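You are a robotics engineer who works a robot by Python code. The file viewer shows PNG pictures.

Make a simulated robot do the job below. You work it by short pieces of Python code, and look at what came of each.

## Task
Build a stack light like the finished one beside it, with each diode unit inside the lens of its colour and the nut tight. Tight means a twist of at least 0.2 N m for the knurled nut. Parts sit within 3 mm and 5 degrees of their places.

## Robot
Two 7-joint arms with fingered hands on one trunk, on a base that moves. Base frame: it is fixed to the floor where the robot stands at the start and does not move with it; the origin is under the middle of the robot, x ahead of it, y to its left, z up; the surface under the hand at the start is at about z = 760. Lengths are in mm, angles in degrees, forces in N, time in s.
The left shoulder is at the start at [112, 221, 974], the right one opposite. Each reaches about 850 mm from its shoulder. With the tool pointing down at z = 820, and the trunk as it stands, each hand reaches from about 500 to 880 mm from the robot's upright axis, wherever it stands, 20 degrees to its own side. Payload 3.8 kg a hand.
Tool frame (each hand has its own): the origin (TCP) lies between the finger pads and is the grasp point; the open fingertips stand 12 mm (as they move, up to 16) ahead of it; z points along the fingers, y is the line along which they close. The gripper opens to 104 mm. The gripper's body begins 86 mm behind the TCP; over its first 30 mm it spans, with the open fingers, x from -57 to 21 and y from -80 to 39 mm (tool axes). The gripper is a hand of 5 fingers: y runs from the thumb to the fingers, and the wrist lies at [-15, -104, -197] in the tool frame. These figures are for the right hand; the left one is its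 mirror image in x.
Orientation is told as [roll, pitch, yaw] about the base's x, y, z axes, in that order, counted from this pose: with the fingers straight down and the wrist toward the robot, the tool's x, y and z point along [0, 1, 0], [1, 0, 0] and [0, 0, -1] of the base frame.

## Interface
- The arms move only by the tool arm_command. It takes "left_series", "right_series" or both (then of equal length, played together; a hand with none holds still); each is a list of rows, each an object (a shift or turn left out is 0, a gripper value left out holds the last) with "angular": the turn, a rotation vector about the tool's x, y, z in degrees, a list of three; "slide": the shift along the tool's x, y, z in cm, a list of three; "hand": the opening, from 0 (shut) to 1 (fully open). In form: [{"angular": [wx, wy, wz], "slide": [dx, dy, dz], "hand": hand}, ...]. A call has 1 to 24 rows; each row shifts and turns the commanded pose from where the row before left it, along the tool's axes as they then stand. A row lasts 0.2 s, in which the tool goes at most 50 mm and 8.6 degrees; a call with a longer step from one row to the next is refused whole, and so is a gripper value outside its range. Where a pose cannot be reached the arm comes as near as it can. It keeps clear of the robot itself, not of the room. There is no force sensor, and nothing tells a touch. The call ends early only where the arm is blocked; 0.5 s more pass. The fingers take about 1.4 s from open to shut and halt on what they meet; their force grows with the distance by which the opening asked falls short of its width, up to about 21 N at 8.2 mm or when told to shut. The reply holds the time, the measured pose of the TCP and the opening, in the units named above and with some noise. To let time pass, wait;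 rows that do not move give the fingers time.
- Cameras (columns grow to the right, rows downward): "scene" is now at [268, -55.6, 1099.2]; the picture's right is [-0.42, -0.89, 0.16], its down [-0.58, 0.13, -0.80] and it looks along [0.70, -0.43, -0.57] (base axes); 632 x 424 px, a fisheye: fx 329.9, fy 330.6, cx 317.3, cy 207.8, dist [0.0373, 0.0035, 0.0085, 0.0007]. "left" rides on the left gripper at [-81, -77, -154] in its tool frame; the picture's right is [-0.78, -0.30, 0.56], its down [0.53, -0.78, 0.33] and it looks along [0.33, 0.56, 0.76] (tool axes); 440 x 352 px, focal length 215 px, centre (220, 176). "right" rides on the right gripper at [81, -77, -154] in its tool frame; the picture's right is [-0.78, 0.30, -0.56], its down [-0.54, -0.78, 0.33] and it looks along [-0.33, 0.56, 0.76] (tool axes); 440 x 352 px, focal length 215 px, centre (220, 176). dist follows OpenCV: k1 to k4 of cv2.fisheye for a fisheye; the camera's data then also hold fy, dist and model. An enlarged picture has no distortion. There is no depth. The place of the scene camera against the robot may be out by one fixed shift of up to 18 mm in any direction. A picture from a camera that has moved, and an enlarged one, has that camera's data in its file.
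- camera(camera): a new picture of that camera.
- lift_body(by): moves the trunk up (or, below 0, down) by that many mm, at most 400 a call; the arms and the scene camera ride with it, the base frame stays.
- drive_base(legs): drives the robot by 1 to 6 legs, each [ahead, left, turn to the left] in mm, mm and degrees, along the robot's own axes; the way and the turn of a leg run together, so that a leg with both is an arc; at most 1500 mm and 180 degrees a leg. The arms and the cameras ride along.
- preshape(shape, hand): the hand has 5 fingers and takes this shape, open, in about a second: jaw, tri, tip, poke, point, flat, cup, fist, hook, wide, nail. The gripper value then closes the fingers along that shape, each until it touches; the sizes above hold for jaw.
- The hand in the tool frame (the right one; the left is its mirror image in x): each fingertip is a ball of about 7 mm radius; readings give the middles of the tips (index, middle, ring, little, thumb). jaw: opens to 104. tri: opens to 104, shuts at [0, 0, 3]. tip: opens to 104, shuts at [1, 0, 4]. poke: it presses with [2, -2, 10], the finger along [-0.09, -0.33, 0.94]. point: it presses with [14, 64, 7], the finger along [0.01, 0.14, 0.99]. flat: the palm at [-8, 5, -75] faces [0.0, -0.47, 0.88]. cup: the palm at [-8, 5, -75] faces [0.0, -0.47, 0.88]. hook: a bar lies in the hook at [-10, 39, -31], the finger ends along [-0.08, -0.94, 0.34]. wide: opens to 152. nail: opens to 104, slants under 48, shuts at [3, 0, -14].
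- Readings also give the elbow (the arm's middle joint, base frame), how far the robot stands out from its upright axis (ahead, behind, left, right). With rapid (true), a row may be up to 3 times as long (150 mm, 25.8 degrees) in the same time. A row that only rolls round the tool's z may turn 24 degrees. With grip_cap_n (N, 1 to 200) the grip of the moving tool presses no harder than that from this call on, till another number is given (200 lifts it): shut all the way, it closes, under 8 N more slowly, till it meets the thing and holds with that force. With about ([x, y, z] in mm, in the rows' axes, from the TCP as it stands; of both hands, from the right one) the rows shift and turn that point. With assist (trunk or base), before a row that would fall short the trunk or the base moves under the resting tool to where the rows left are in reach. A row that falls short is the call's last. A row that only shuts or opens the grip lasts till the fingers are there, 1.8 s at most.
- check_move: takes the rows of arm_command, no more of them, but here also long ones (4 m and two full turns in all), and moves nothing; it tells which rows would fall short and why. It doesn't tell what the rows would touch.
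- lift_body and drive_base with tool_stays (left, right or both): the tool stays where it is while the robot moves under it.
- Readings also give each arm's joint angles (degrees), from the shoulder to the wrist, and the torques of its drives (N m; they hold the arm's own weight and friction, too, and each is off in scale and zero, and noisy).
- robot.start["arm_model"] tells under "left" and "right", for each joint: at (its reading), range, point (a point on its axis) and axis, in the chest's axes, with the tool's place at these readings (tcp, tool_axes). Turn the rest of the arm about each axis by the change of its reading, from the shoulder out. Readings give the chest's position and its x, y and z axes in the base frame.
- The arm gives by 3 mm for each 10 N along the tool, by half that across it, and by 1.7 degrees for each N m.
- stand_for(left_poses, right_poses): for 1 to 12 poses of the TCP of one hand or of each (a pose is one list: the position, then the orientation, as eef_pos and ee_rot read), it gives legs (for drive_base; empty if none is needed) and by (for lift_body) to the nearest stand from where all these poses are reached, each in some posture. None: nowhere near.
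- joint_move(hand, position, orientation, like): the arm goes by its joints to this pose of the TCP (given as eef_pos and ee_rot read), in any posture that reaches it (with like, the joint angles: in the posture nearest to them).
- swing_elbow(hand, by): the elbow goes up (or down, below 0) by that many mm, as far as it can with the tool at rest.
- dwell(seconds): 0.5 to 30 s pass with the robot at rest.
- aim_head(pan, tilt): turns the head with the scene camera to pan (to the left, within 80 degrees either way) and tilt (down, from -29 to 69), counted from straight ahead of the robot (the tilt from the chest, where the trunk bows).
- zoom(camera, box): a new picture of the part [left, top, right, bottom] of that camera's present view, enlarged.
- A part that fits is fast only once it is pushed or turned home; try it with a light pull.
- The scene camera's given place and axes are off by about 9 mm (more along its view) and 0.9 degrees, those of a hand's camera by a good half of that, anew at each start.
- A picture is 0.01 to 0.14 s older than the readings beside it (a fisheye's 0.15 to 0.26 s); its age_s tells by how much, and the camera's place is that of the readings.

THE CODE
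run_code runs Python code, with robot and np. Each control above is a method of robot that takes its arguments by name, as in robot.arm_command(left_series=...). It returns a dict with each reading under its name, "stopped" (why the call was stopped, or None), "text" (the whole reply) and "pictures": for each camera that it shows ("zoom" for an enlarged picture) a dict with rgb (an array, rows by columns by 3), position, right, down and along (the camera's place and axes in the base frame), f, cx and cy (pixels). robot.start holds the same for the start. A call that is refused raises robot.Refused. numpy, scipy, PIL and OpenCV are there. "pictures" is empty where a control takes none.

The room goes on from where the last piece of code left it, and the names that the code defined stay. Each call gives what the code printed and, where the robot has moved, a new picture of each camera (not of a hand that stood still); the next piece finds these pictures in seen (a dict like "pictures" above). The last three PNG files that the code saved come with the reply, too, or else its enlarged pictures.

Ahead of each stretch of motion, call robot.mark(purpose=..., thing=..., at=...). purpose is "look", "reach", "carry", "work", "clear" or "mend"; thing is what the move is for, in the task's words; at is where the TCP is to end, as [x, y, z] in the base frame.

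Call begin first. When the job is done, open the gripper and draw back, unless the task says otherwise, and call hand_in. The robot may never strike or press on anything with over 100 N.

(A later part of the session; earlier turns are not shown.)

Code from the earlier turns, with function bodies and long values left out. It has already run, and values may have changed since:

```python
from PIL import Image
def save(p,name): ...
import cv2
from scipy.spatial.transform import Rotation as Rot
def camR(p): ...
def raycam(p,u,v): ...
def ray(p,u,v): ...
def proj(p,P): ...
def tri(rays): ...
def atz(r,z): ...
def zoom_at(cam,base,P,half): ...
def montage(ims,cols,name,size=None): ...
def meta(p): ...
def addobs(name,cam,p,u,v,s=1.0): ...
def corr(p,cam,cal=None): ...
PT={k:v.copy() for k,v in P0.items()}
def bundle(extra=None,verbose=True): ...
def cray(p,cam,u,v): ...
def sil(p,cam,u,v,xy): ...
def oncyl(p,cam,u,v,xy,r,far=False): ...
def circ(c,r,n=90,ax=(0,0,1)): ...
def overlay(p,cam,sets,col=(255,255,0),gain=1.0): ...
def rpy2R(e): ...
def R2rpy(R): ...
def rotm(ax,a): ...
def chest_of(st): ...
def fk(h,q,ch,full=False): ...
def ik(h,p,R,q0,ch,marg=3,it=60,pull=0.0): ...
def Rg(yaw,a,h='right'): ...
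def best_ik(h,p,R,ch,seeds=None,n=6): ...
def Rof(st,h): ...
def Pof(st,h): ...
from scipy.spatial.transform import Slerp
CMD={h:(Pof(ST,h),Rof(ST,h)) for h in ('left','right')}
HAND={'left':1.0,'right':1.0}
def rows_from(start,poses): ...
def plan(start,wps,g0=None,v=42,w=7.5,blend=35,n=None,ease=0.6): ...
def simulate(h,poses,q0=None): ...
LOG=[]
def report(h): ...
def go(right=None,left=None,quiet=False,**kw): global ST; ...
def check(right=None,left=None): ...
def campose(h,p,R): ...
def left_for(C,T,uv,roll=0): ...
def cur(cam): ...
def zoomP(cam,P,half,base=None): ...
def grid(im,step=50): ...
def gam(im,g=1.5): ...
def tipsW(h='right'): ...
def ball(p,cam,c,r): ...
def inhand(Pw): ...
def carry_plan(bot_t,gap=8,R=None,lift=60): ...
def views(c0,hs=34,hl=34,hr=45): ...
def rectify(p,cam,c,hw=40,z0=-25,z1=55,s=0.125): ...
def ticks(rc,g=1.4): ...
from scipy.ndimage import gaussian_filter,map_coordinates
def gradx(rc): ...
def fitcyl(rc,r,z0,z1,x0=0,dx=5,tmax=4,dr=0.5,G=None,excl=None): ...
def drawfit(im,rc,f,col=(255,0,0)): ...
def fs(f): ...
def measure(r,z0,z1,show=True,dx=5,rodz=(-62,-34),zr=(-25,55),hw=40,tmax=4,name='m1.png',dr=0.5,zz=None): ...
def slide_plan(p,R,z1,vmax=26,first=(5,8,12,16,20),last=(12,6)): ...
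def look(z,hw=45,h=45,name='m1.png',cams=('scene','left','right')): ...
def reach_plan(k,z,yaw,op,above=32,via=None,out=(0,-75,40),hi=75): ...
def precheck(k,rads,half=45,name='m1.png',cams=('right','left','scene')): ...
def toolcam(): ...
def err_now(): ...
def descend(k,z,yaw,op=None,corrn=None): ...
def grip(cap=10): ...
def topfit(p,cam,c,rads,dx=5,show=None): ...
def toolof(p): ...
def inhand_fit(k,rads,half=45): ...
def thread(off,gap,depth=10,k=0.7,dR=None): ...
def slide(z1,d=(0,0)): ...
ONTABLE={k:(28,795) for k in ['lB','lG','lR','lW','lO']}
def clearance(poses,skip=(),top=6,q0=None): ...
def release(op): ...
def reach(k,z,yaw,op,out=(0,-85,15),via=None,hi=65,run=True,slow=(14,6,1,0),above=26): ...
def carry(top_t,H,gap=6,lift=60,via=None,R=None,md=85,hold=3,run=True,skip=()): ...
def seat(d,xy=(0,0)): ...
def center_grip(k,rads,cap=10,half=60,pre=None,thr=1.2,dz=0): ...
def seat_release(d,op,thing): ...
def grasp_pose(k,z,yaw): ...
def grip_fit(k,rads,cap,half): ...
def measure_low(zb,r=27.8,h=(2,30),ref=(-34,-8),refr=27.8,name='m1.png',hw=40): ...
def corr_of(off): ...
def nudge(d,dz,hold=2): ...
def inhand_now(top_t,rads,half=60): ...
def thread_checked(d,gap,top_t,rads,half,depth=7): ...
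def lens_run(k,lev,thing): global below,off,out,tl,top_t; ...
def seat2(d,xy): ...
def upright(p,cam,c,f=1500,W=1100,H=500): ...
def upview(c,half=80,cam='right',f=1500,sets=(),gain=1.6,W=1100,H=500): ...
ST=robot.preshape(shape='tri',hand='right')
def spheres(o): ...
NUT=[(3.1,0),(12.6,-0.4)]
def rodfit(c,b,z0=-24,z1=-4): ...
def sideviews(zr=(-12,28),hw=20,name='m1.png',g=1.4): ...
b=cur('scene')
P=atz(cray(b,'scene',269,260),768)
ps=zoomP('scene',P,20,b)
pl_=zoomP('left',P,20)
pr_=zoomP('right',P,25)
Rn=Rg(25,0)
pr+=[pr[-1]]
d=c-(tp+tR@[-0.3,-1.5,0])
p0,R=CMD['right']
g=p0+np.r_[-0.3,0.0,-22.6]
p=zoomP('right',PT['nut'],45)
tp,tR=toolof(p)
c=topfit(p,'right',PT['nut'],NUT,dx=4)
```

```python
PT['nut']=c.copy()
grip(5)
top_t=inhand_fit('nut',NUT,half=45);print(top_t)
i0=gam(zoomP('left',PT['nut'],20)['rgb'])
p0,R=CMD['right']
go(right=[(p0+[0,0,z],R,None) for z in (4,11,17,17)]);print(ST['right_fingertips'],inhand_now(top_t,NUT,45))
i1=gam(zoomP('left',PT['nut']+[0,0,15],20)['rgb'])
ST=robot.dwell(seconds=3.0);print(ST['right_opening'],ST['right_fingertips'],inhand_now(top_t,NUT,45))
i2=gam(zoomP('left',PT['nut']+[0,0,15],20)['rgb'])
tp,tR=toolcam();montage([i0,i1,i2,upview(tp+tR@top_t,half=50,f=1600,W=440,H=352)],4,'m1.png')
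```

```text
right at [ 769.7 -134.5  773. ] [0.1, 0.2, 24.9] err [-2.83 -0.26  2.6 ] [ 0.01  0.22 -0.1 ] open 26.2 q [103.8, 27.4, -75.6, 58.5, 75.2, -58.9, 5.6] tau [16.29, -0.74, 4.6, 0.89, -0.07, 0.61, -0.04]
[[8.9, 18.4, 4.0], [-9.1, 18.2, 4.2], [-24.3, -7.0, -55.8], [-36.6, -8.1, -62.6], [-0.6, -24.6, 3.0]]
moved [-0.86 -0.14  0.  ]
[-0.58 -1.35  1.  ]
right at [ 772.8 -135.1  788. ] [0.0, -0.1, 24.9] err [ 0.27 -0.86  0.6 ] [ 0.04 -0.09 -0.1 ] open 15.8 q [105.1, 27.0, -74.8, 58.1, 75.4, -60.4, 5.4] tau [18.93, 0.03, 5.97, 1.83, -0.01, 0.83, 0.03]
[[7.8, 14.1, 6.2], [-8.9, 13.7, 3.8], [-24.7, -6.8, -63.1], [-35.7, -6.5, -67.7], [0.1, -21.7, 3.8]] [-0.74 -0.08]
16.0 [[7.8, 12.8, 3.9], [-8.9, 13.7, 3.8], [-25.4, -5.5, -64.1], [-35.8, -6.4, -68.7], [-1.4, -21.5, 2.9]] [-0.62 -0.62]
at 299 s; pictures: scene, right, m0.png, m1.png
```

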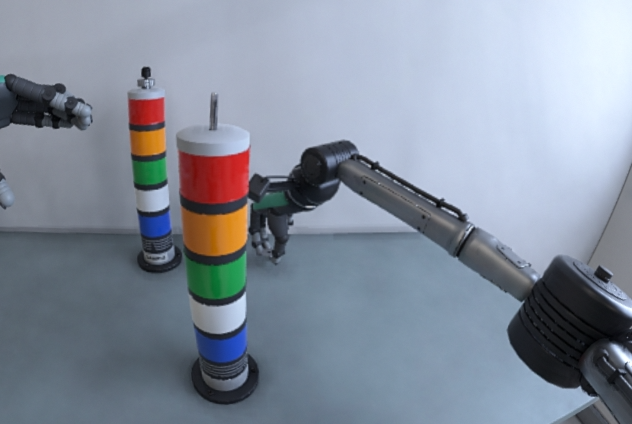

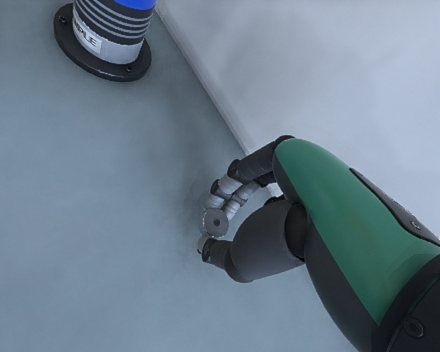

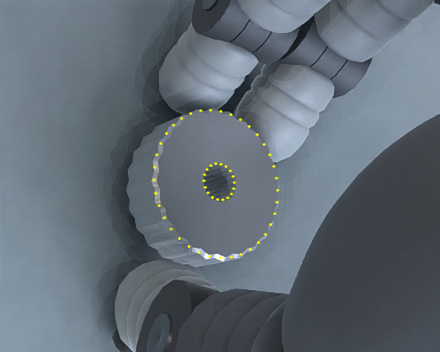

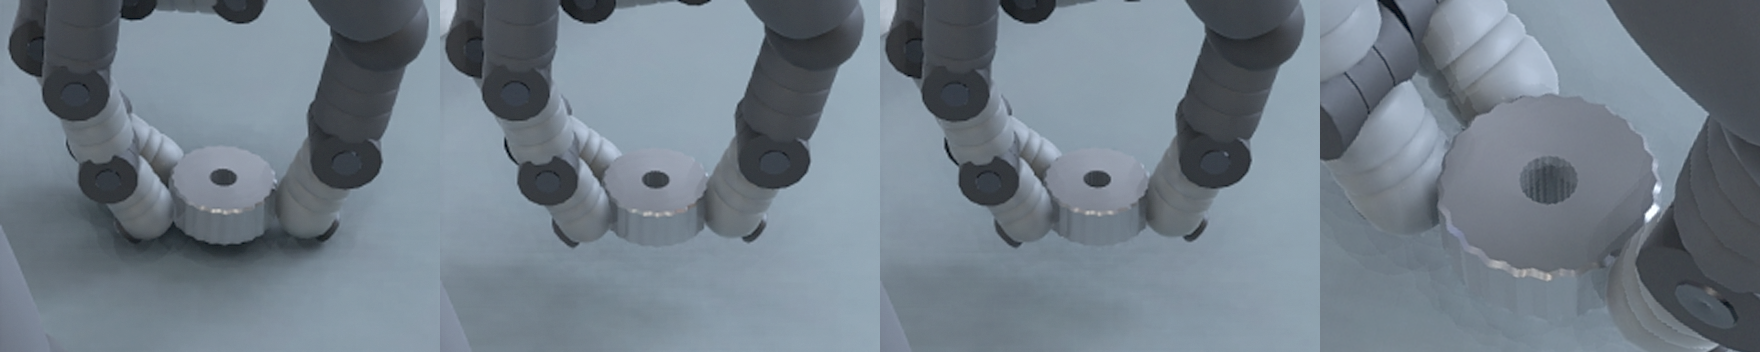

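```python
del ONTABLE['nut']
robot.mark(purpose='carry',thing='knurled nut',at=[548,-40,1096])
p0,R=CMD['right']
pr=plan(CMD['right'],[(p0+[-5,0,40],R),(np.array([715,-130,920.]),Rg(18,0))],v=22,ease=0.4)
go(right=pr);print(ST['right_fingertips'],inhand_now(top_t,NUT,45))
tp,tR=toolcam();montage([gam(zoomP('left',tp,22)['rgb']),upview(tp+tR@top_t,half=50,f=1600,W=440,H=352)],2,'m1.png')
```

```text
right at [ 714.3 -130.8  918.1] [-0.1, -0.1, 18.0] err [-0.7 -0.8 -1.9] [-0.06 -0.13 -0.  ] open 2.2 q [117.0, 34.1, -73.9, 75.4, 75.0, -75.5, 23.1] tau [17.35, 0.22, 7.01, 0.67, -0.15, 0.65, -0.01]
[[9.2, 7.4, 3.8], [-7.7, 6.7, 3.6], [-25.0, -8.6, -54.9], [-36.3, -7.6, -61.9], [0.0, -11.7, 3.2]] [3.7  1.06]
at 301 s; pictures: scene, right, m1.png
```

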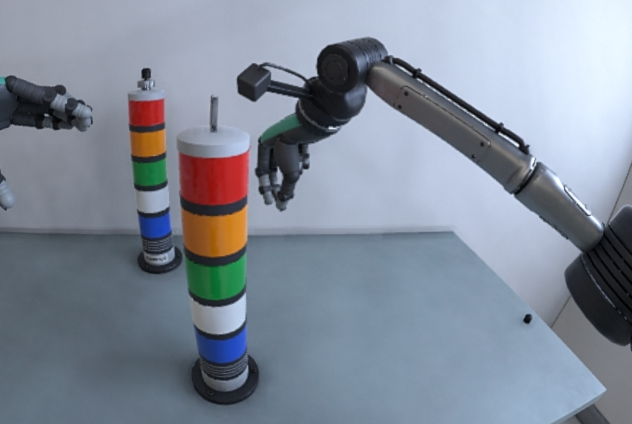

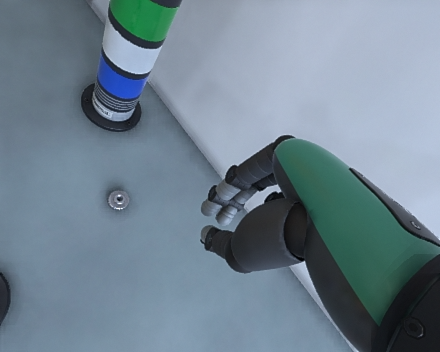

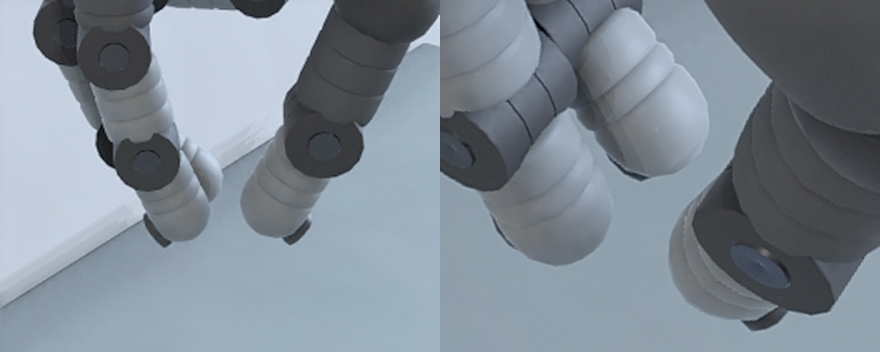

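```python
b=cur('right');P=atz(cray(b,'right',119,199),769);print(P)
pr_=zoomP('right',P,25);pl_=zoomP('left',P,20);ps=zoomP('scene',P,20)
montage([gam(pr_['rgb'],1.3),gam(pl_['rgb'],1.3),cv2.resize(gam(ps['rgb'],1.3),(352,352))],3,'m1.png')
for l in LOG[-8:]: print(l['time_s'],l['right_opening'],l['right_eef_pos'],l['chest position'])
```

```text
[714.85 -55.32 769.  ]
283.9 19.8 [815.3, -70.1, 773.6] [77.8, -0.7, 986.7]
285.1 17.7 [808.5, -76.8, 816.7] [77.7, -0.8, 986.7]
288.5 0.0 [547.9, -38.9, 1102.8] [77.9, -0.8, 986.3]
292.0 40.9 [771.3, -136.5, 792.8] [76.2, -0.1, 985.0]
293.3 39.3 [770.9, -135.9, 772.4] [75.2, -0.3, 986.5]
294.0 26.2 [769.7, -134.5, 773.0] [75.0, -0.3, 986.5]
295.6 15.8 [772.8, -135.1, 788.0] [75.6, -0.7, 986.1]
300.6 2.2 [714.3, -130.8, 918.1] [75.9, -0.4, 986.6]
at 301 s; pictures: m1.png
```

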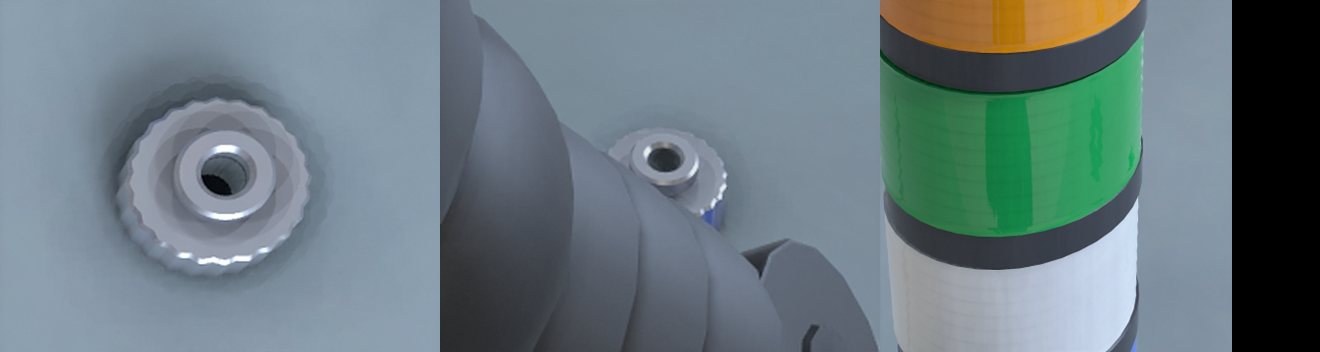

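```python
UN=[(3.9,0),(6.8,-0.3),(12.6,-3.4)]
c=atz(cray(pr_,'right',226,176),771.6);c=topfit(pr_,'right',c,UN,dx=2);c2=atz(cray(pl_,'left',224,157),771.6);print(c,c2)
PT['nut']=(c+c2)/2;ONTABLE['nut']=(13,771.6)
def spheres(o):
    y=o*104/2+8
    return {'idx':[(0,y,5,8),(2,y+4,-18,10),(6,max(y+6,35),-40,11),(10,max(y,45),-60,12),(12,35,-90,14)],
     'thumb':[(0,-y,4,9),(0,-y-4,-18,12),(2,-max(y,35),-50,14),(3,-42,-80,22)],
     'curl':[(-9,0,-34,9),(-10,25,-30,11),(-26,0,-42,9),(-28,25,-36,11),(-42,0,-50,9),(-45,22,-46,11),(-46,20,-80,13)],
     'palm':[(-15,0,-105,38),(-15,-35,-115,38),(-15,-70,-153,42),(-15,-104,-197,55)],'cam':[(85,-84,-163,31),(45,-75,-155,15)]}
CN=np.array([0,-1.0,6.0])
def roll_path(c0,R0_,c1,R1,CC,n=None,hop=8,w=7.0):
    ang=np.degrees(Rot.from_matrix(R0_.T@R1).magnitude());n=n or int(np.ceil(max(ang/w,np.linalg.norm(c1-c0)/20))+1)
    sl=Slerp([0,1],Rot.from_matrix([R0_,R1]));wt=np.ones(n);wt[0]=wt[-1]=0.55;ts=np.minimum(np.cumsum(wt)/wt.sum(),1)
    return [(c0*(1-t)+c1*t+[0,0,hop*np.sin(np.pi*t)]-sl(t).as_matrix()@CC,sl(t).as_matrix(),None) for t in ts]
save_cmd=dict(CMD)
for y0 in (85,95,105):
    CMD.update(save_cmd);HAND['right']=1.0
    Ra=Rg(y0,-48);g=np.r_[PT['nut'][:2],766]-Ra@CN
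    pr=plan(CMD['right'],[(np.array([715,-150,880.]),Rg(y0-15,-35),0.5),(g+[0,0,40],Ra,0.42)],g0=1.0)+[(g,Ra,0.42)]
    clearance(pr,top=8);qs=simulate('right',pr);q=qs[-1][0];print(np.round(q))
    CMD['right']=(g,Ra);HAND['right']=0.25
    E=np.array([640,-200,771.]);R1=Rg(50,42)
    p2=roll_path(np.r_[PT['nut'][:2],785],Ra,E+[0,0,12],R1,CN)+[(E-R1@CN,R1,None)];clearance(p2,skip=('nut',),q0=q);q=simulate('right',p2,q)[-1][0];print(np.round(q))
    CMD['right']=p2[-1][:2];R2=Rg(50,-52);HAND['right']=0.45
    p3=roll_path(E,R1,E,R2,CN,hop=3);clearance(p3,skip=('nut',),q0=q);q=simulate('right',p3,q)[-1][0];print(np.round(q))
    CMD['right']=p3[-1][:2];R3=Rg(-10,38)
    p4=roll_path(E+[0,0,12],R2,E+[0,0,12],R3,CN);clearance(p4,skip=('nut',),q0=q);print(np.round([x for x,_ in simulate('right',p4,q)][::4]))
CMD.update(save_cmd);HAND['right']=0.0
```

```text
[714.64 -55.89 771.6 ] [715.39 -56.85 771.6 ]
14 rows, ik 0.0; stack-cam -1@2; table-thumb 0@13; table-idx 1@13; nut-thumb 7@13; nut-idx 10@13; nut-curl 21@13; stack-palm 22@13; rod-cam 24@2
[ 97.  41. -81.  95.  60. -35. -39.]
16 rows, ik 0.0; table-thumb 5@15; table-idx 6@15; table-curl 11@15; stack-cam 25@0; stack-palm 27@0; stack-arm 42@0
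[ 97.  37. -70.  44. 128. -87. -32.]
15 rows, ik 0.0; table-thumb 5@14; table-idx 6@14; table-curl 15@0; table-cam 19@14; stack-palm 47@14; stack-idx 52@14
[101.  60. -90. 122.  22. -61.  13.]
16 rows, ik 0.0; table-thumb 9@0; table-idx 11@0; table-curl 27@15; table-cam 30@0; stack-palm 51@0; stack-cam 53@6
[[102.  60. -88. 122.  26. -61.  14.]
 [101.  62. -81. 118.  42. -59.  28.]
 [ 99.  65. -77. 113.  55. -54.  41.]
 [ 94.  68. -73. 109.  67. -46.  55.]]
15 rows, ik 0.0; table-thumb 0@14; table-idx 1@14; stack-cam 3@2; nut-thumb 7@14; nut-idx 10@14; nut-curl 21@14; rod-cam 27@1; table-cam 27@14
[ 93.  42. -75.  91.  81. -35. -67.]
17 rows, ik 0.0; table-thumb 5@16; table-idx 6@16; table-curl 11@16; stack-palm 35@0; table-cam 41@0; stack-idx 45@0
[ 97.  37. -69.  44. 127. -87. -31.]
15 rows, ik 0.0; table-thumb 5@14; table-idx 6@14; table-curl 15@0; table-cam 19@14; stack-palm 47@14; stack-idx 52@14
[ 99.  60. -88. 122.  22. -61.  13.]
16 rows, ik 0.0; table-thumb 9@0; table-idx 11@0; table-curl 27@15; table-cam 30@0; stack-palm 51@0; stack-cam 53@6
[[100.  60. -86. 122.  26. -62.  13.]
 [100.  62. -80. 118.  41. -59.  27.]
 [ 97.  64. -75. 113.  55. -54.  41.]
 [ 93.  68. -71. 109.  67. -47.  54.]]
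16 rows, ik 0.0; table-thumb 0@15; table-idx 1@15; stack-cam 6@1; nut-thumb 7@15; nut-idx 10@15; nut-curl 21@15; table-cam 27@15; table-curl 29@15
[ 89.  40. -68.  85.  97. -42. -91.]
17 rows, ik 0.0; table-thumb 5@16; table-idx 6@16; table-curl 11@16; stack-palm 40@0; table-cam 41@0; stack-idx 41@0
[ 97.  37. -68.  44. 126. -87. -31.]
15 rows, ik 0.0; table-thumb 5@14; table-idx 6@14; table-curl 15@0; table-cam 19@14; stack-palm 47@14; stack-idx 52@14
[ 99.  60. -88. 122.  22. -61.  12.]
16 rows, ik 0.0; table-thumb 9@0; table-idx 11@0; table-curl 27@15; table-cam 30@0; stack-palm 51@0; stack-cam 53@6
[[100.  60. -86. 122.  26. -62.  13.]
 [ 99.  62. -79. 118.  41. -59.  27.]
 [ 97.  64. -74. 113.  55. -54.  41.]
 [ 92.  68. -71. 109.  67. -47.  54.]]
at 301 s; pictures: none, as the robot has not moved
```

```python
y0=97;Ra=Rg(y0,-48);g=np.r_[PT['nut'][:2],766]-Ra@CN+[0.8,0.8,0]
HAND['right']=1.0
pr=plan(CMD['right'],[(np.array([720,-205,890.]),Rg(40,-12),0.8),(np.array([715,-170,850.]),Rg(92,-44),0.5),(g+[0,0,50],Ra,0.42),(g+[0,0,28],Ra,0.42)],g0=1.0);pr+=[pr[-1]]
clearance(pr,top=8)
t=robot.check_move(right_series=rows_from(CMD['right'],pr))['text'];print(t[:60])
if t.startswith('every'):
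    robot.mark(purpose='mend',thing='knurled nut',at=[float(x) for x in np.round(g)])
    ST=robot.preshape(shape='tip',hand='right')
    go(right=pr);err_now()
    p=zoomP('right',PT['nut'],35);c=topfit(p,'right',PT['nut'],UN,dx=6);print(c)
    montage([overlay(p,'right',[circ(c+[0,0,dz],r,int(12+2*r)) for r,dz in UN+[(12.6,-13.3)]],gain=1.3),gam(zoomP('left',PT['nut']+[0,0,10],30)['rgb'])],2,'m1.png')
```

```text
17 rows, ik 0.0; stack-cam 16@0; nut-thumb 19@16; nut-idx 22@15; table-thumb 28@15; table-idx 29@15; stack-palm 33@15; rod-cam 35@0; stack-idx 44@14
every row is in reach
right fingertips at the last pose, as 
right at [711.9 -56.1 799.7] [-47.9, 0.2, 97.1] err [ 0.63 -0.98  1.69] [-0.21  0.07  0.1 ] open 43.1 q [95.7, 41.8, -72.8, 91.3, 85.3, -39.4, -70.0] tau [15.29, 0.37, 7.77, 1.46, 0.24, 1.09, 0.05]
err cam [-0.05 -1.66  0.94] err reading [ 0.63 -0.98  1.69]
[715.62 -57.57 771.6 ]
at 305 s; pictures: scene, right, m1.png
```

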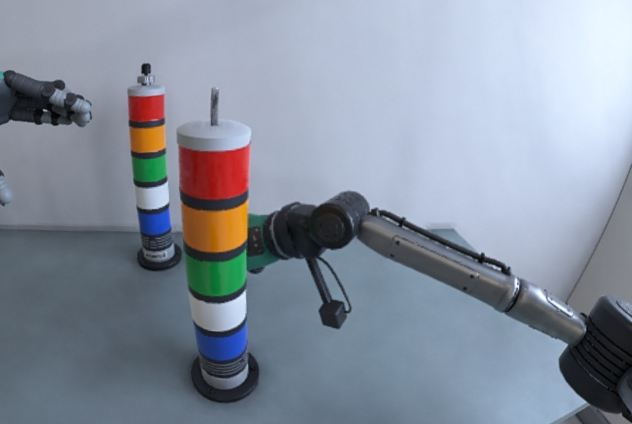

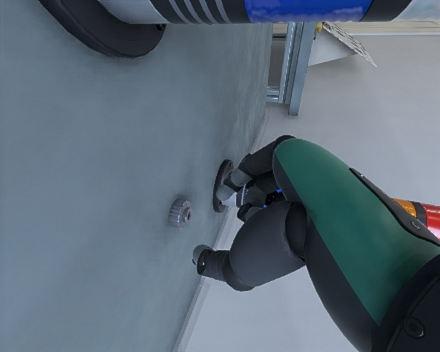

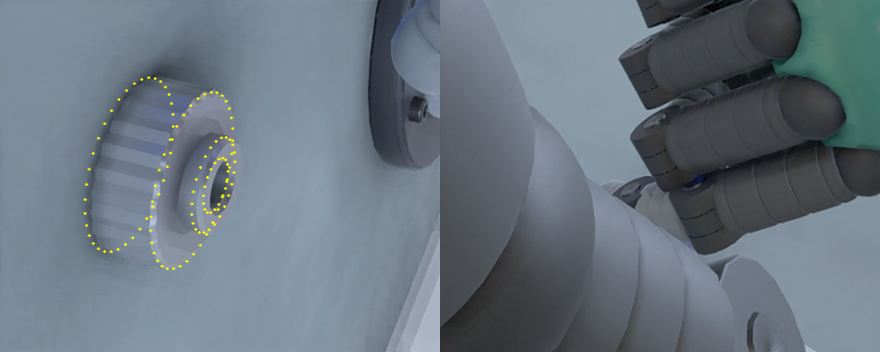

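```python
PT['nut']=np.array([715.2,-56.9,772.])
g=np.r_[PT['nut'][:2],764.8]-Ra@CN+[0.2,0.8,0]
go(right=[(g+[0,0,z],Ra,0.38) for z in (19,10,4,1,0,0)]);err_now();print(ST['right_fingertips'])
UN=[(3.9,0),(6.8,-0.3),(12.6,-4.0)]
p=zoomP('right',PT['nut'],45);tp,tR=toolof(p);c=topfit(p,'right',PT['nut'],UN,dx=3);print(c,'mid knurl in tool',tR.T@(c-[0,0,9]-tp))
line=np.array([np.r_[PT['nut'][:2],768]+tR[:,1]*s for s in np.arange(-40,41,2)])
Image.fromarray(upview(PT['nut']-[0,0,6],half=55,f=2200,sets=[line,line-[0,0,10]])).save('m1.png')
```

```text
right at [709.6 -55.7 770.8] [-47.9, 0.1, 97.0] err [-1.25 -0.05  1.99] [-0.11  0.09 -0.  ] open 39.4 q [92.5, 41.7, -73.3, 90.8, 84.1, -36.6, -71.4] tau [13.54, 1.43, 6.29, 1.96, 0.09, 0.66, 0.14]
err cam [ 0.06 -2.39  2.71] err reading [-1.25 -0.05  1.99]
[[0.4, 26.4, 4.1], [-9.2, -4.1, -46.7], [-24.6, -7.3, -55.5], [-36.2, -7.7, -62.1], [-0.2, -27.8, 3.8]]
[717.96 -57.02 772.  ] mid knurl in tool [ 1.58  0.17 11.  ]
at 307 s; pictures: scene, right, m1.png
```

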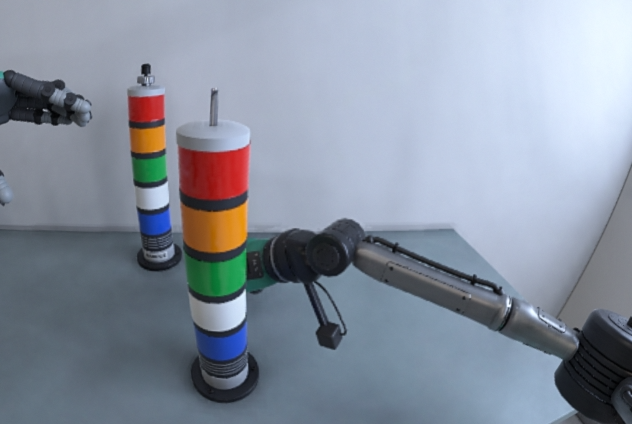

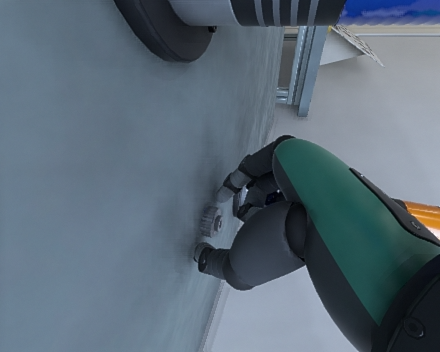

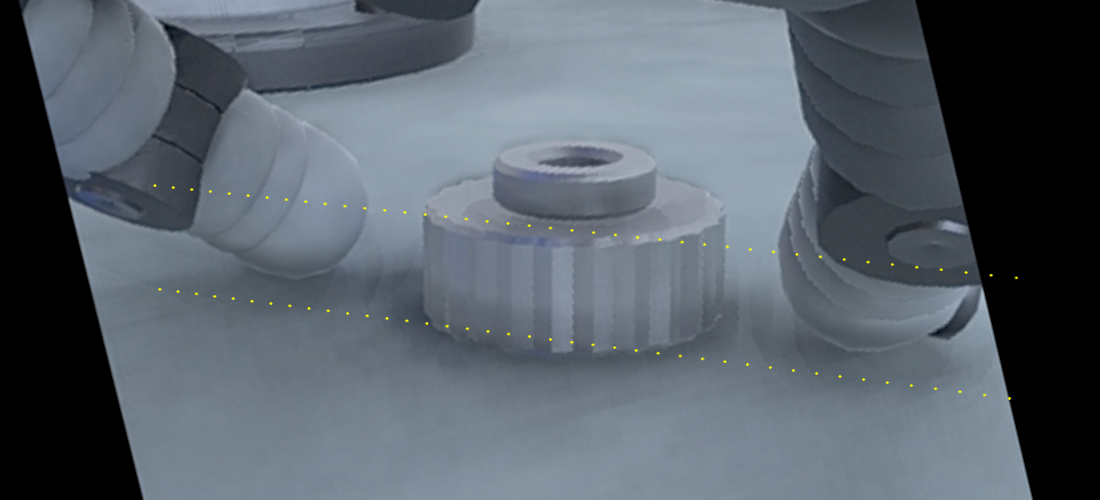

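```python
p0,R=CMD['right']
go(right=[(p0,R,0.0)]+[(p0,R,None)]*2,grip_cap_n=3.5);print(ST['right_fingertips'])
i0=upview(PT['nut']-[0,0,6],half=55,f=2200,W=900,H=380)
go(right=[(p0+[0,0,z],R,None) for z in (3,7,10,10)]);print(ST['right_fingertips'])
i1=upview(PT['nut']+[0,0,2],half=55,f=2200,W=900,H=380)
montage([i0,i1],1,'m1.png')
```

```text
right at [710.1 -56.1 770.3] [-47.9, 0.0, 97.0] err [-0.75 -0.45  1.49] [-0.01  0.1  -0.  ] open 16.7 q [92.5, 41.7, -73.3, 90.8, 84.2, -36.6, -71.4] tau [13.49, 2.01, 6.14, 1.2, 0.01, 0.43, 0.1]
[[0.1, 18.2, 5.0], [-9.2, -4.1, -46.7], [-24.6, -7.3, -55.5], [-36.2, -7.7, -62.1], [0.1, -19.8, 3.2]]
right at [709.9 -55.6 778.6] [-47.9, 0.1, 97.0] err [-0.95  0.05 -0.21] [-0.11  0.09 -0.  ] open 18.1 q [93.2, 41.8, -72.8, 91.0, 84.4, -37.7, -71.0] tau [15.83, 0.36, 7.57, 1.86, 0.17, 1.1, 0.07]
[[0.7, 16.4, 3.7], [-8.5, -2.4, -53.3], [-25.0, -5.6, -61.8], [-35.3, -6.3, -67.0], [0.1, -19.8, 3.2]]
at 309 s; pictures: scene, right, m1.png
```

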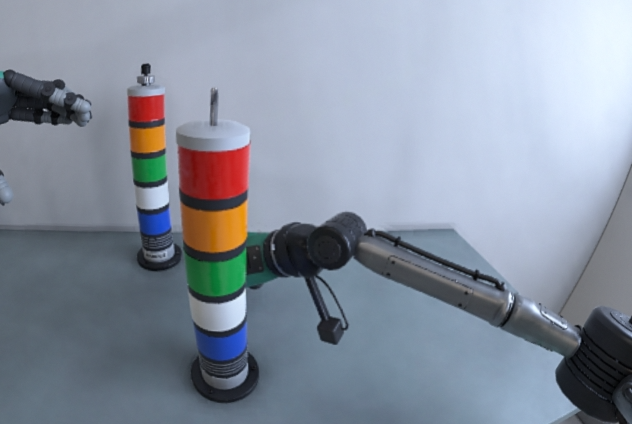

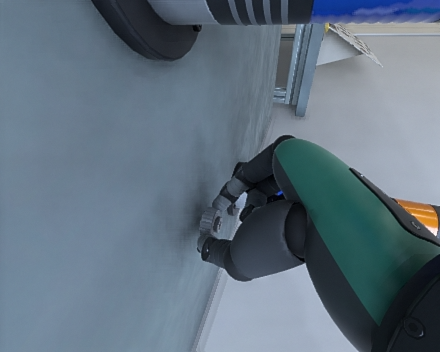

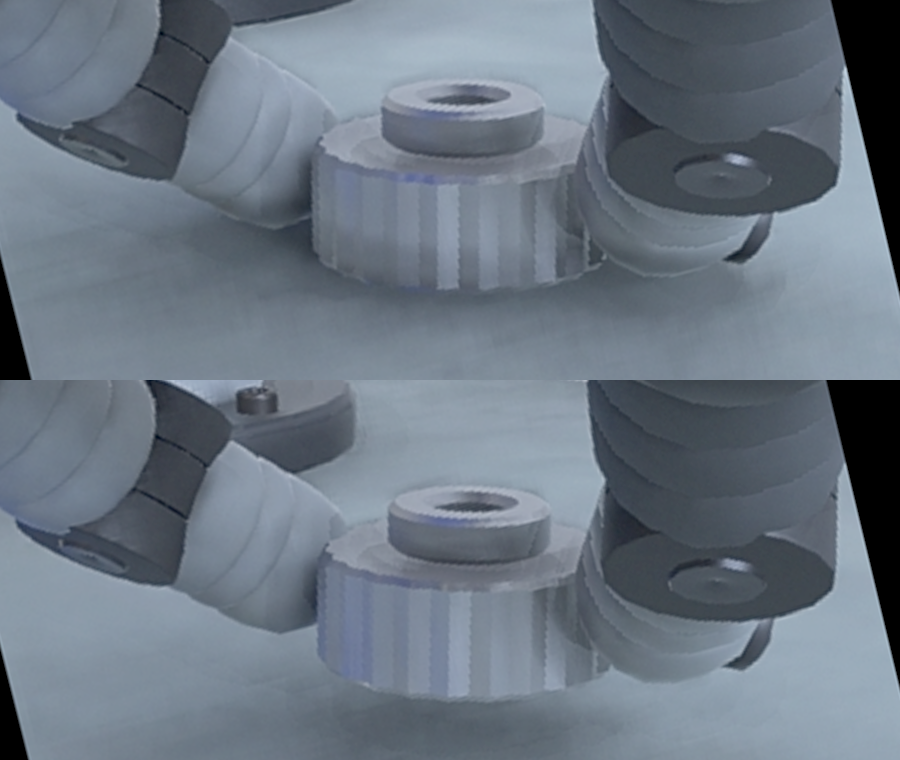

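```python
NC=np.array([2.1,-1.7,8.6]);del ONTABLE['nut']
p0,R=CMD['right'];c0=p0+R@NC
E=np.array([650,-190,771.1]);R1=Rg(48,42)
p2=[(p0+[0,0,4],R,None)]+roll_path(c0+[0,0,4],R,E+[0,0,6],R1,NC,hop=4);p2+=[p2[-1]]
HAND['right']=0.25;clearance(p2);HAND['right']=0.0
t=robot.check_move(right_series=rows_from(CMD['right'],p2))['text'];print(t[:60])
def nutview(half=45,f=2200,W=700,H=450):
    p=cur('right');tp,tR=toolof(p);z=robot.zoom(camera='right',box=[170,180,260,262])['pictures']['zoom'];return gam(z['rgb'],1.5)
a0=nutview()
if t.startswith('every'):
    robot.mark(purpose='mend',thing='knurled nut',at=[float(x) for x in np.round(E-R1@NC)])
    go(right=p2);print(ST['right_fingertips'])
    montage([a0,nutview(),gam(zoomP('left',E,22)['rgb']),cv2.resize(gam(zoomP('scene',E,22)['rgb']),(352,352))],4,'m1.png')
```

```text
18 rows, ik 0.0; table-thumb 10@0; table-idx 11@0; table-curl 17@16; stack-palm 33@0; table-cam 37@0; stack-idx 43@0
every row is in reach
right fingertips at the last pose, as 
right at [ 656.6 -192.5  781.4] [41.9, 0.1, 47.9] err [ 0.03  1.13 -0.69] [-0.14 -0.01 -0.1 ] open 18.9 q [97.0, 35.2, -65.7, 42.9, 123.7, -86.8, -29.2] tau [17.89, 1.15, 5.06, 2.43, 0.97, 0.06, 0.05]
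[[-0.2, 17.0, 4.9], [-8.5, -2.4, -53.3], [-25.0, -5.6, -61.8], [-35.3, -6.3, -67.0], [-0.5, -18.9, 3.7]]
at 313 s; pictures: scene, right, m1.png
```

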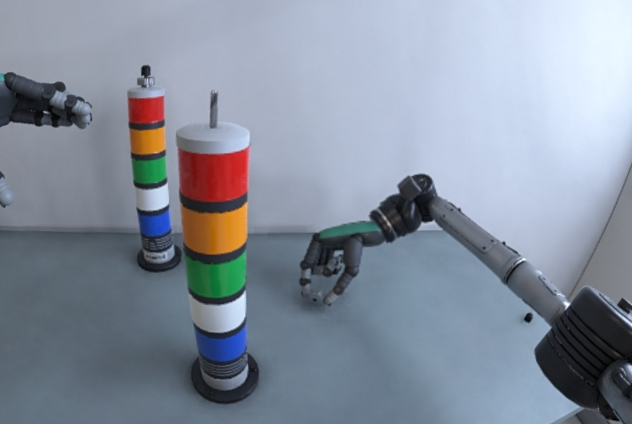

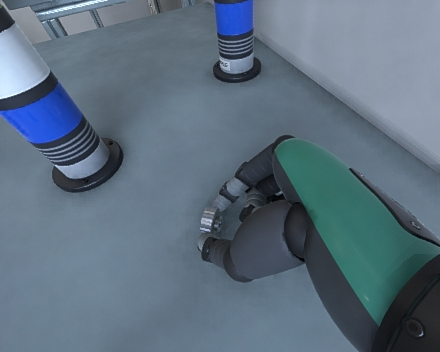

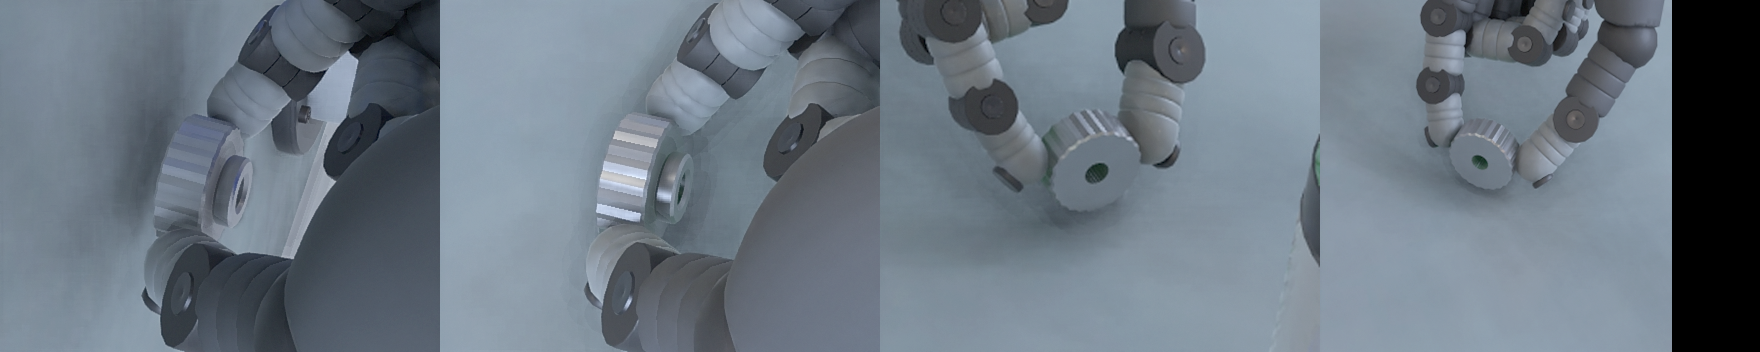

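```python
p0,R=CMD['right']
go(right=[(p0+[0,0,-z],R,None) for z in (2.5,4.5,6.0,6.0)])
a0=nutview()
release(0.36);report('right')
montage([a0,nutview(),gam(zoomP('left',E,22)['rgb']),cv2.resize(gam(zoomP('scene',E,22)['rgb']),(352,352))],4,'m1.png')
```

```text
right at [ 657.5 -193.3  778.2] [41.8, -0.1, 48.0] err [0.93 0.33 2.11] [-0.06 -0.22 -0.  ] open 19.0 q [96.6, 35.0, -65.6, 42.7, 123.5, -86.5, -29.6] tau [16.56, 0.86, 4.11, 2.25, 0.59, 0.13, -0.05]
right at [ 655.1 -193.6  776.5] [41.7, 0.0, 48.0] err [-1.47  0.03  0.41] [-0.2  -0.22 -0.  ] open 38.9 q [96.4, 35.3, -65.6, 43.3, 123.5, -86.3, -29.5] tau [17.59, 1.05, 4.94, 2.37, 0.89, 0.1, 0.0]
at 315 s; pictures: scene, right, m1.png
```

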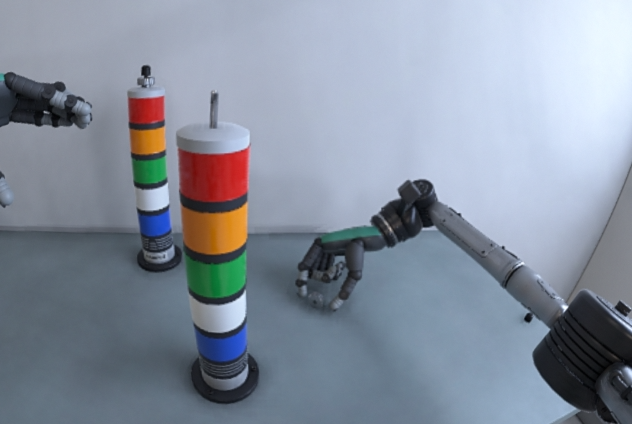

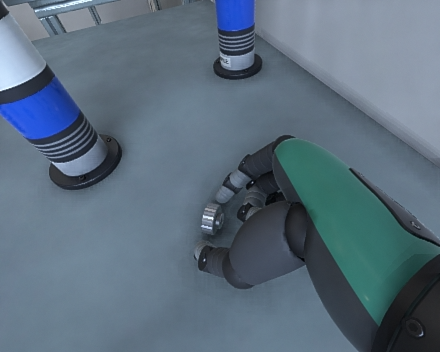

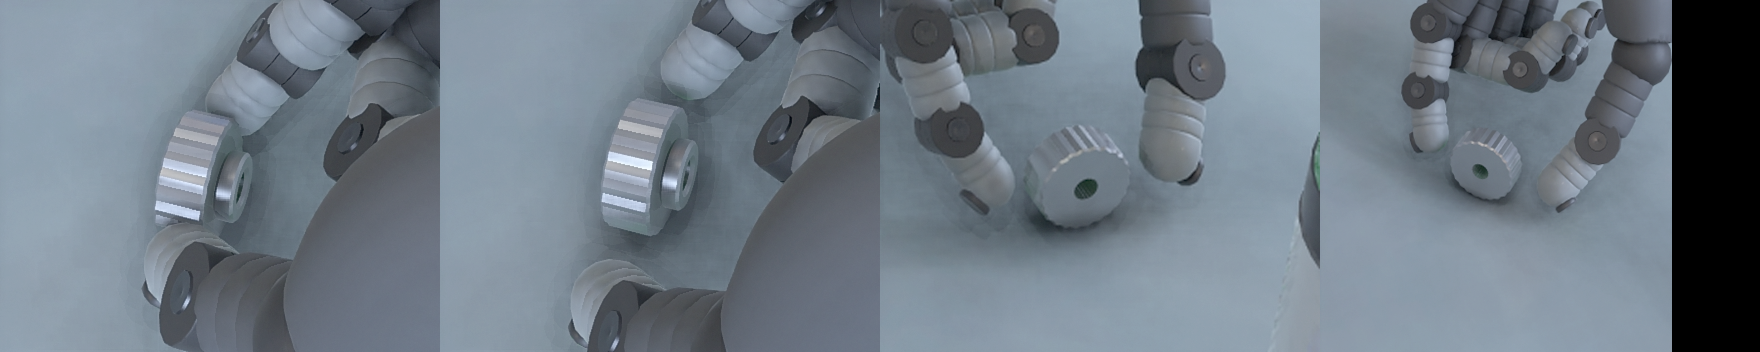

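```python
def edge_score_fn(p,cam):
    q=corr(p,cam);im=np.log(np.asarray(p['rgb']).astype(float)+20)
    gx=gaussian_filter(im,(1.2,1.2,0),order=(0,1,0)).sum(-1);gy=gaussian_filter(im,(1.2,1.2,0),order=(1,0,0)).sum(-1)
    def sc(pts):
        uv=proj(q,pts);t=np.roll(uv,-1,0)-np.roll(uv,1,0);t/=np.linalg.norm(t,axis=1)[:,None]
        a=map_coordinates(gx,[uv[:,1],uv[:,0]],order=1)*t[:,1]-map_coordinates(gy,[uv[:,1],uv[:,0]],order=1)*t[:,0]
        return np.minimum(np.sqrt(abs(a)),0.4).mean()
    return sc
def nut_circles(c,up):
    up=np.array(up,float)
    return dict(topk=circ(c+5*up,12.7,60,up),hole=circ(c+5*up,3.1,30,up),botk=circ(c-5*up,12.7,60,up),col=circ(c-8.8*up,6.9,40,up),colh=circ(c-9*up,3.8,30,up))
pL_=zoomP('left',E,22);pR_=robot.zoom(camera='right',box=[170,180,260,262])['pictures']['zoom']
sL=edge_score_fn(pL_,'left');sR=edge_score_fn(pR_,'right')
def upv(psi): return np.array([-np.sin(np.radians(psi)),np.cos(np.radians(psi)),0])
from scipy.optimize import minimize
def fitnut(f,keys,x0):
    best=max(((x0[0]+a,x0[1]+b,x0[2]+d) for a in np.arange(-5,5.1,0.5) for b in np.arange(-5,5.1,0.5) for d in (-6,-3,0,3,6)),key=lambda x:sum(f(nut_circles(np.array([x[0],x[1],771.]),upv(x[2]))[k]) for k in keys))
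    r=minimize(lambda x:-sum(f(nut_circles(np.array([x[0],x[1],771.]),upv(x[2]))[k]) for k in keys),best,method='Nelder-Mead',options=dict(initial_simplex=np.array(best)+np.r_[np.zeros((1,3)),np.diag([0.3,0.3,1.5])]));return r.x
xL=fitnut(sL,['topk','hole'],(650,-190,48));xR=fitnut(sR,['topk','botk','col','colh'],(650,-190,48));print(xL,xR)
tp,tR=toolof(pR_);print(tp,'in tool',tR.T@(np.r_[xR[:2],771]-tp))
montage([overlay(pL_,'left',list(nut_circles(np.r_[xL[:2],771],upv(xL[2])).values()),gain=1.4),overlay(pR_,'right',list(nut_circles(np.r_[xR[:2],771],upv(xR[2])).values()),gain=1.4)],2,'m1.png',size=(770,616))
```

```text
[ 654.61 -187.31   46.3 ] [ 649.31 -188.57   50.11]
[ 652.9  -194.    776.14] in tool [1.28 1.64 8.03]
at 315 s; pictures: m1.png
```

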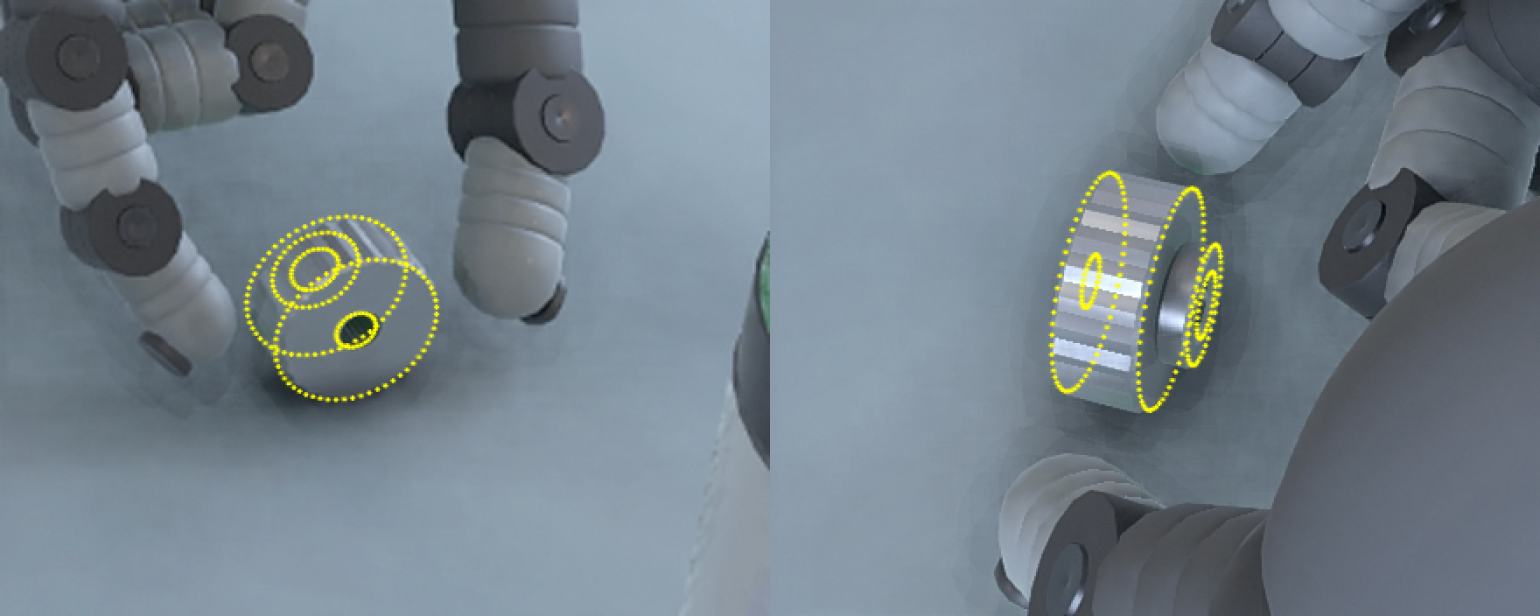

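```python
E=np.array([652.,-188.2,771.]);R2=Rg(50,-52)
p0,R=CMD['right'];c0=p0+R@CN
p3=roll_path(c0,R,E+[0.8,0.6,0],R2,CN,hop=6)
p3=[(a,b,min(0.48,0.36+0.06*(i+1))) for i,(a,b,_) in enumerate(p3)];p3+=[p3[-1]]*2
clearance(p3)
t=robot.check_move(right_series=rows_from(CMD['right'],p3))['text'];print(t[:60])
if t.startswith('every'):
    go(right=p3);err_now();print(ST['right_fingertips'])
    pL_=zoomP('left',E,22);pR_=robot.zoom(camera='right',box=[170,180,260,262])['pictures']['zoom']
    montage([gam(pL_['rgb']),gam(pR_['rgb']),cv2.resize(gam(zoomP('scene',E,22)['rgb']),(352,352))],3,'m1.png')
    Image.fromarray(upview(E,half=55,f=2200)).save('m2.png')
```

```text
17 rows, ik 0.0; table-thumb 5@15; table-idx 6@15; table-curl 16@0; table-cam 19@15; stack-palm 40@15; stack-idx 50@15
every row is in reach
right fingertips at the last pose, as 
right at [ 648.5 -184.   775.4] [-51.9, 0.0, 50.0] err [-1.32 -0.21  0.71] [0.06 0.08 0.  ] open 48.6 q [99.8, 56.6, -88.4, 119.4, 22.1, -61.5, 12.6] tau [12.03, 0.53, 7.22, 1.1, -0.76, 0.35, 0.01]
err cam [-0.92 -2.07 -1.29] err reading [-1.32 -0.21  0.71]
[[-1.1, 31.9, 4.7], [-7.7, -3.5, -46.7], [-25.0, -7.2, -56.0], [-36.5, -7.8, -61.5], [-0.2, -32.9, 2.9]]
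at 319 s; pictures: scene, right, m1.png, m2.png
```

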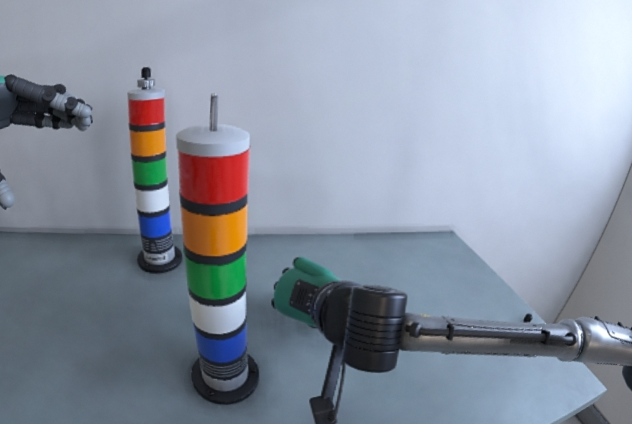

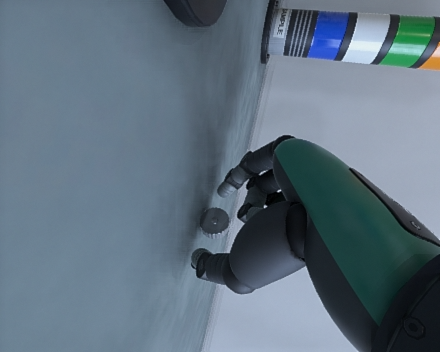

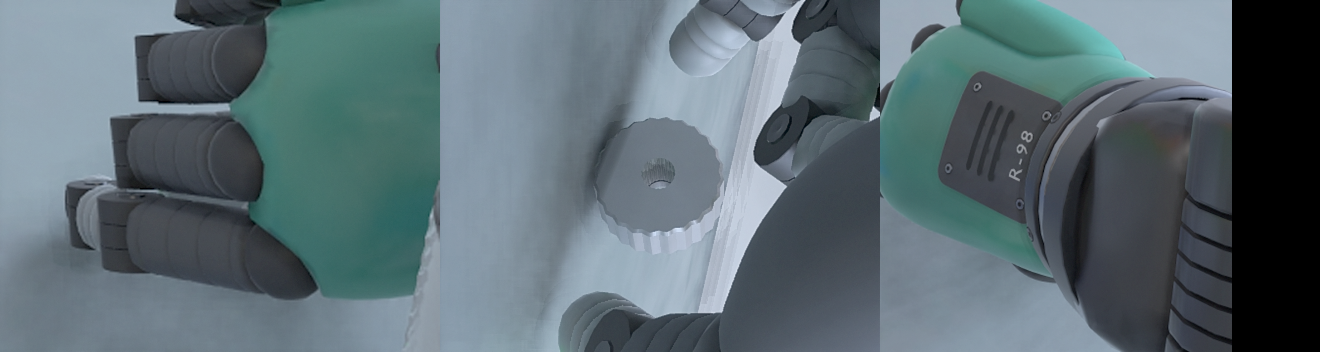

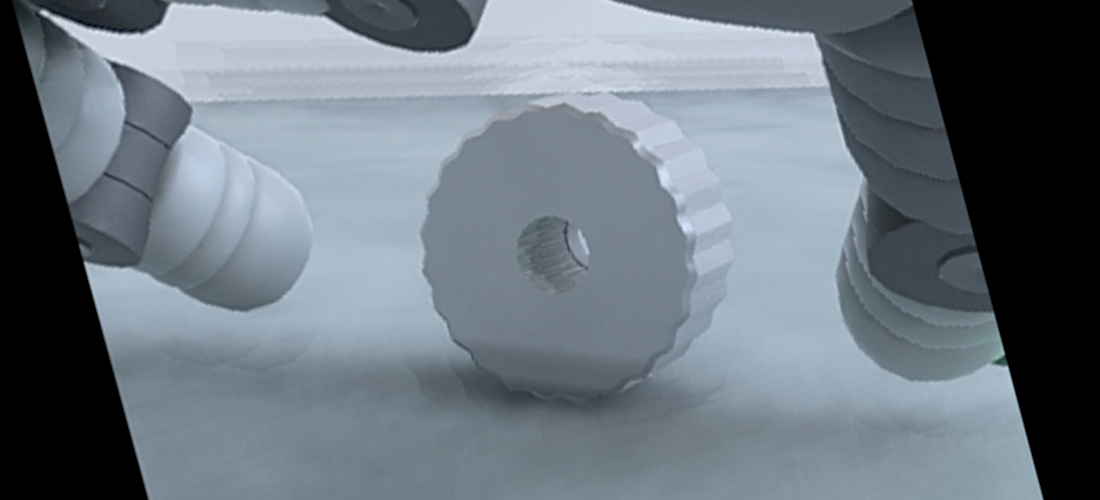

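```python
p0,R=CMD['right'];q=p0+[0,0,1.8]
go(right=[(q,R,0.36),(q,R,0.0),(q,R,None),(q,R,None),(q,R,None)],grip_cap_n=3.5);print(ST['right_fingertips'])
i0=upview(E,half=55,f=2200,W=900,H=420);a0=nutview()
Image.fromarray(i0).save('m1.png')
```

```text
right at [ 648.5 -183.6  775.1] [-51.9, 0.1, 50.0] err [-1.32  0.19 -1.39] [-0.01  0.14 -0.  ] open 20.4 q [99.9, 56.6, -88.3, 119.4, 22.5, -61.5, 12.4] tau [12.74, 0.76, 7.19, 1.14, -0.75, 0.27, 0.04]
[[0.3, 17.8, 4.6], [-7.9, -4.0, -52.6], [-25.0, -6.1, -61.0], [-35.7, -8.5, -66.4], [0.2, -17.7, 2.4]]
at 321 s; pictures: scene, right, m1.png
```

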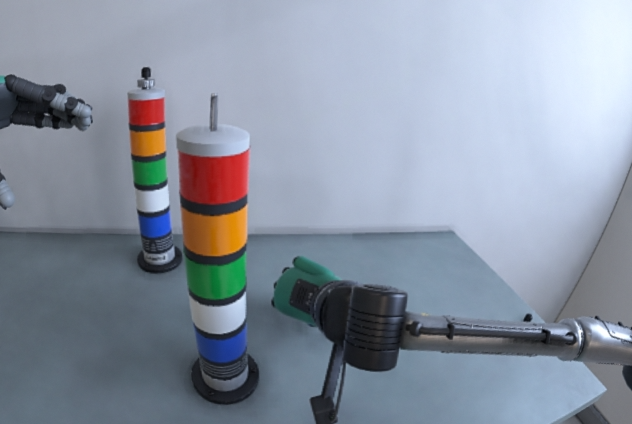

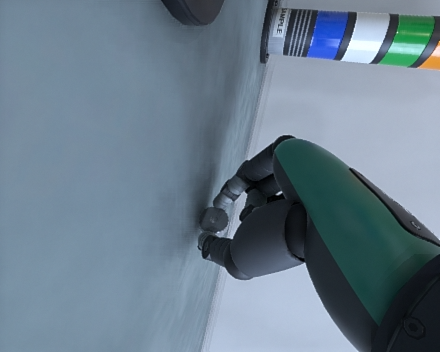

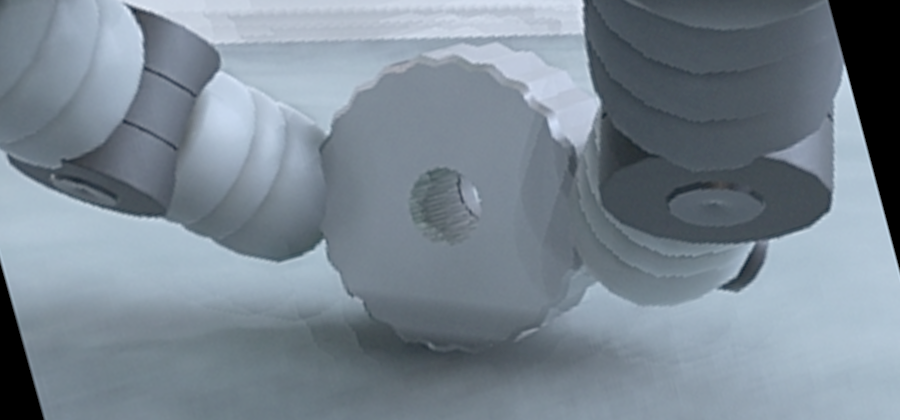

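```python
p0,R=CMD['right'];NC=CN.copy();c0=p0+R@NC
R3=Rg(5,38);E2=np.array([655.,-175,783])
p4=[(p0+[0,0,4],R,None)]+roll_path(c0+[0,0,7],R,E2,R3,NC,hop=3);p4+=[p4[-1]]
HAND['right']=0.25;clearance(p4);HAND['right']=0.0
t=robot.check_move(right_series=rows_from(CMD['right'],p4))['text'];print(t[:60])
if t.startswith('every'):
    a0=nutview();go(right=p4);print(ST['right_fingertips'])
    a1=nutview();i1=gam(zoomP('left',E2,18)['rgb']);s1=cv2.resize(gam(zoomP('scene',E2,20)['rgb']),(352,352))
    montage([a0,a1,i1,s1],4,'m1.png')
```

```text
18 rows, ik 0.0; table-thumb 8@0; table-idx 9@0; table-cam 22@0; table-curl 27@16; stack-palm 40@0; stack-cam 43@7
every row is in reach
right fingertips at the last pose, as 
right at [ 655.6 -179.   787.3] [37.9, 0.1, 4.7] err [-0.72 -0.41 -0.43] [-0.11  0.09 -0.3 ] open 20.4 q [90.7, 62.3, -69.5, 95.8, 94.7, -43.5, 34.2] tau [13.76, 2.94, 7.68, 1.56, 0.13, 0.96, 0.0]
[[0.3, 17.8, 4.6], [-7.9, -4.0, -52.6], [-25.0, -6.1, -61.0], [-36.0, -7.4, -67.2], [0.2, -17.7, 2.4]]
at 325 s; pictures: scene, right, m1.png
```

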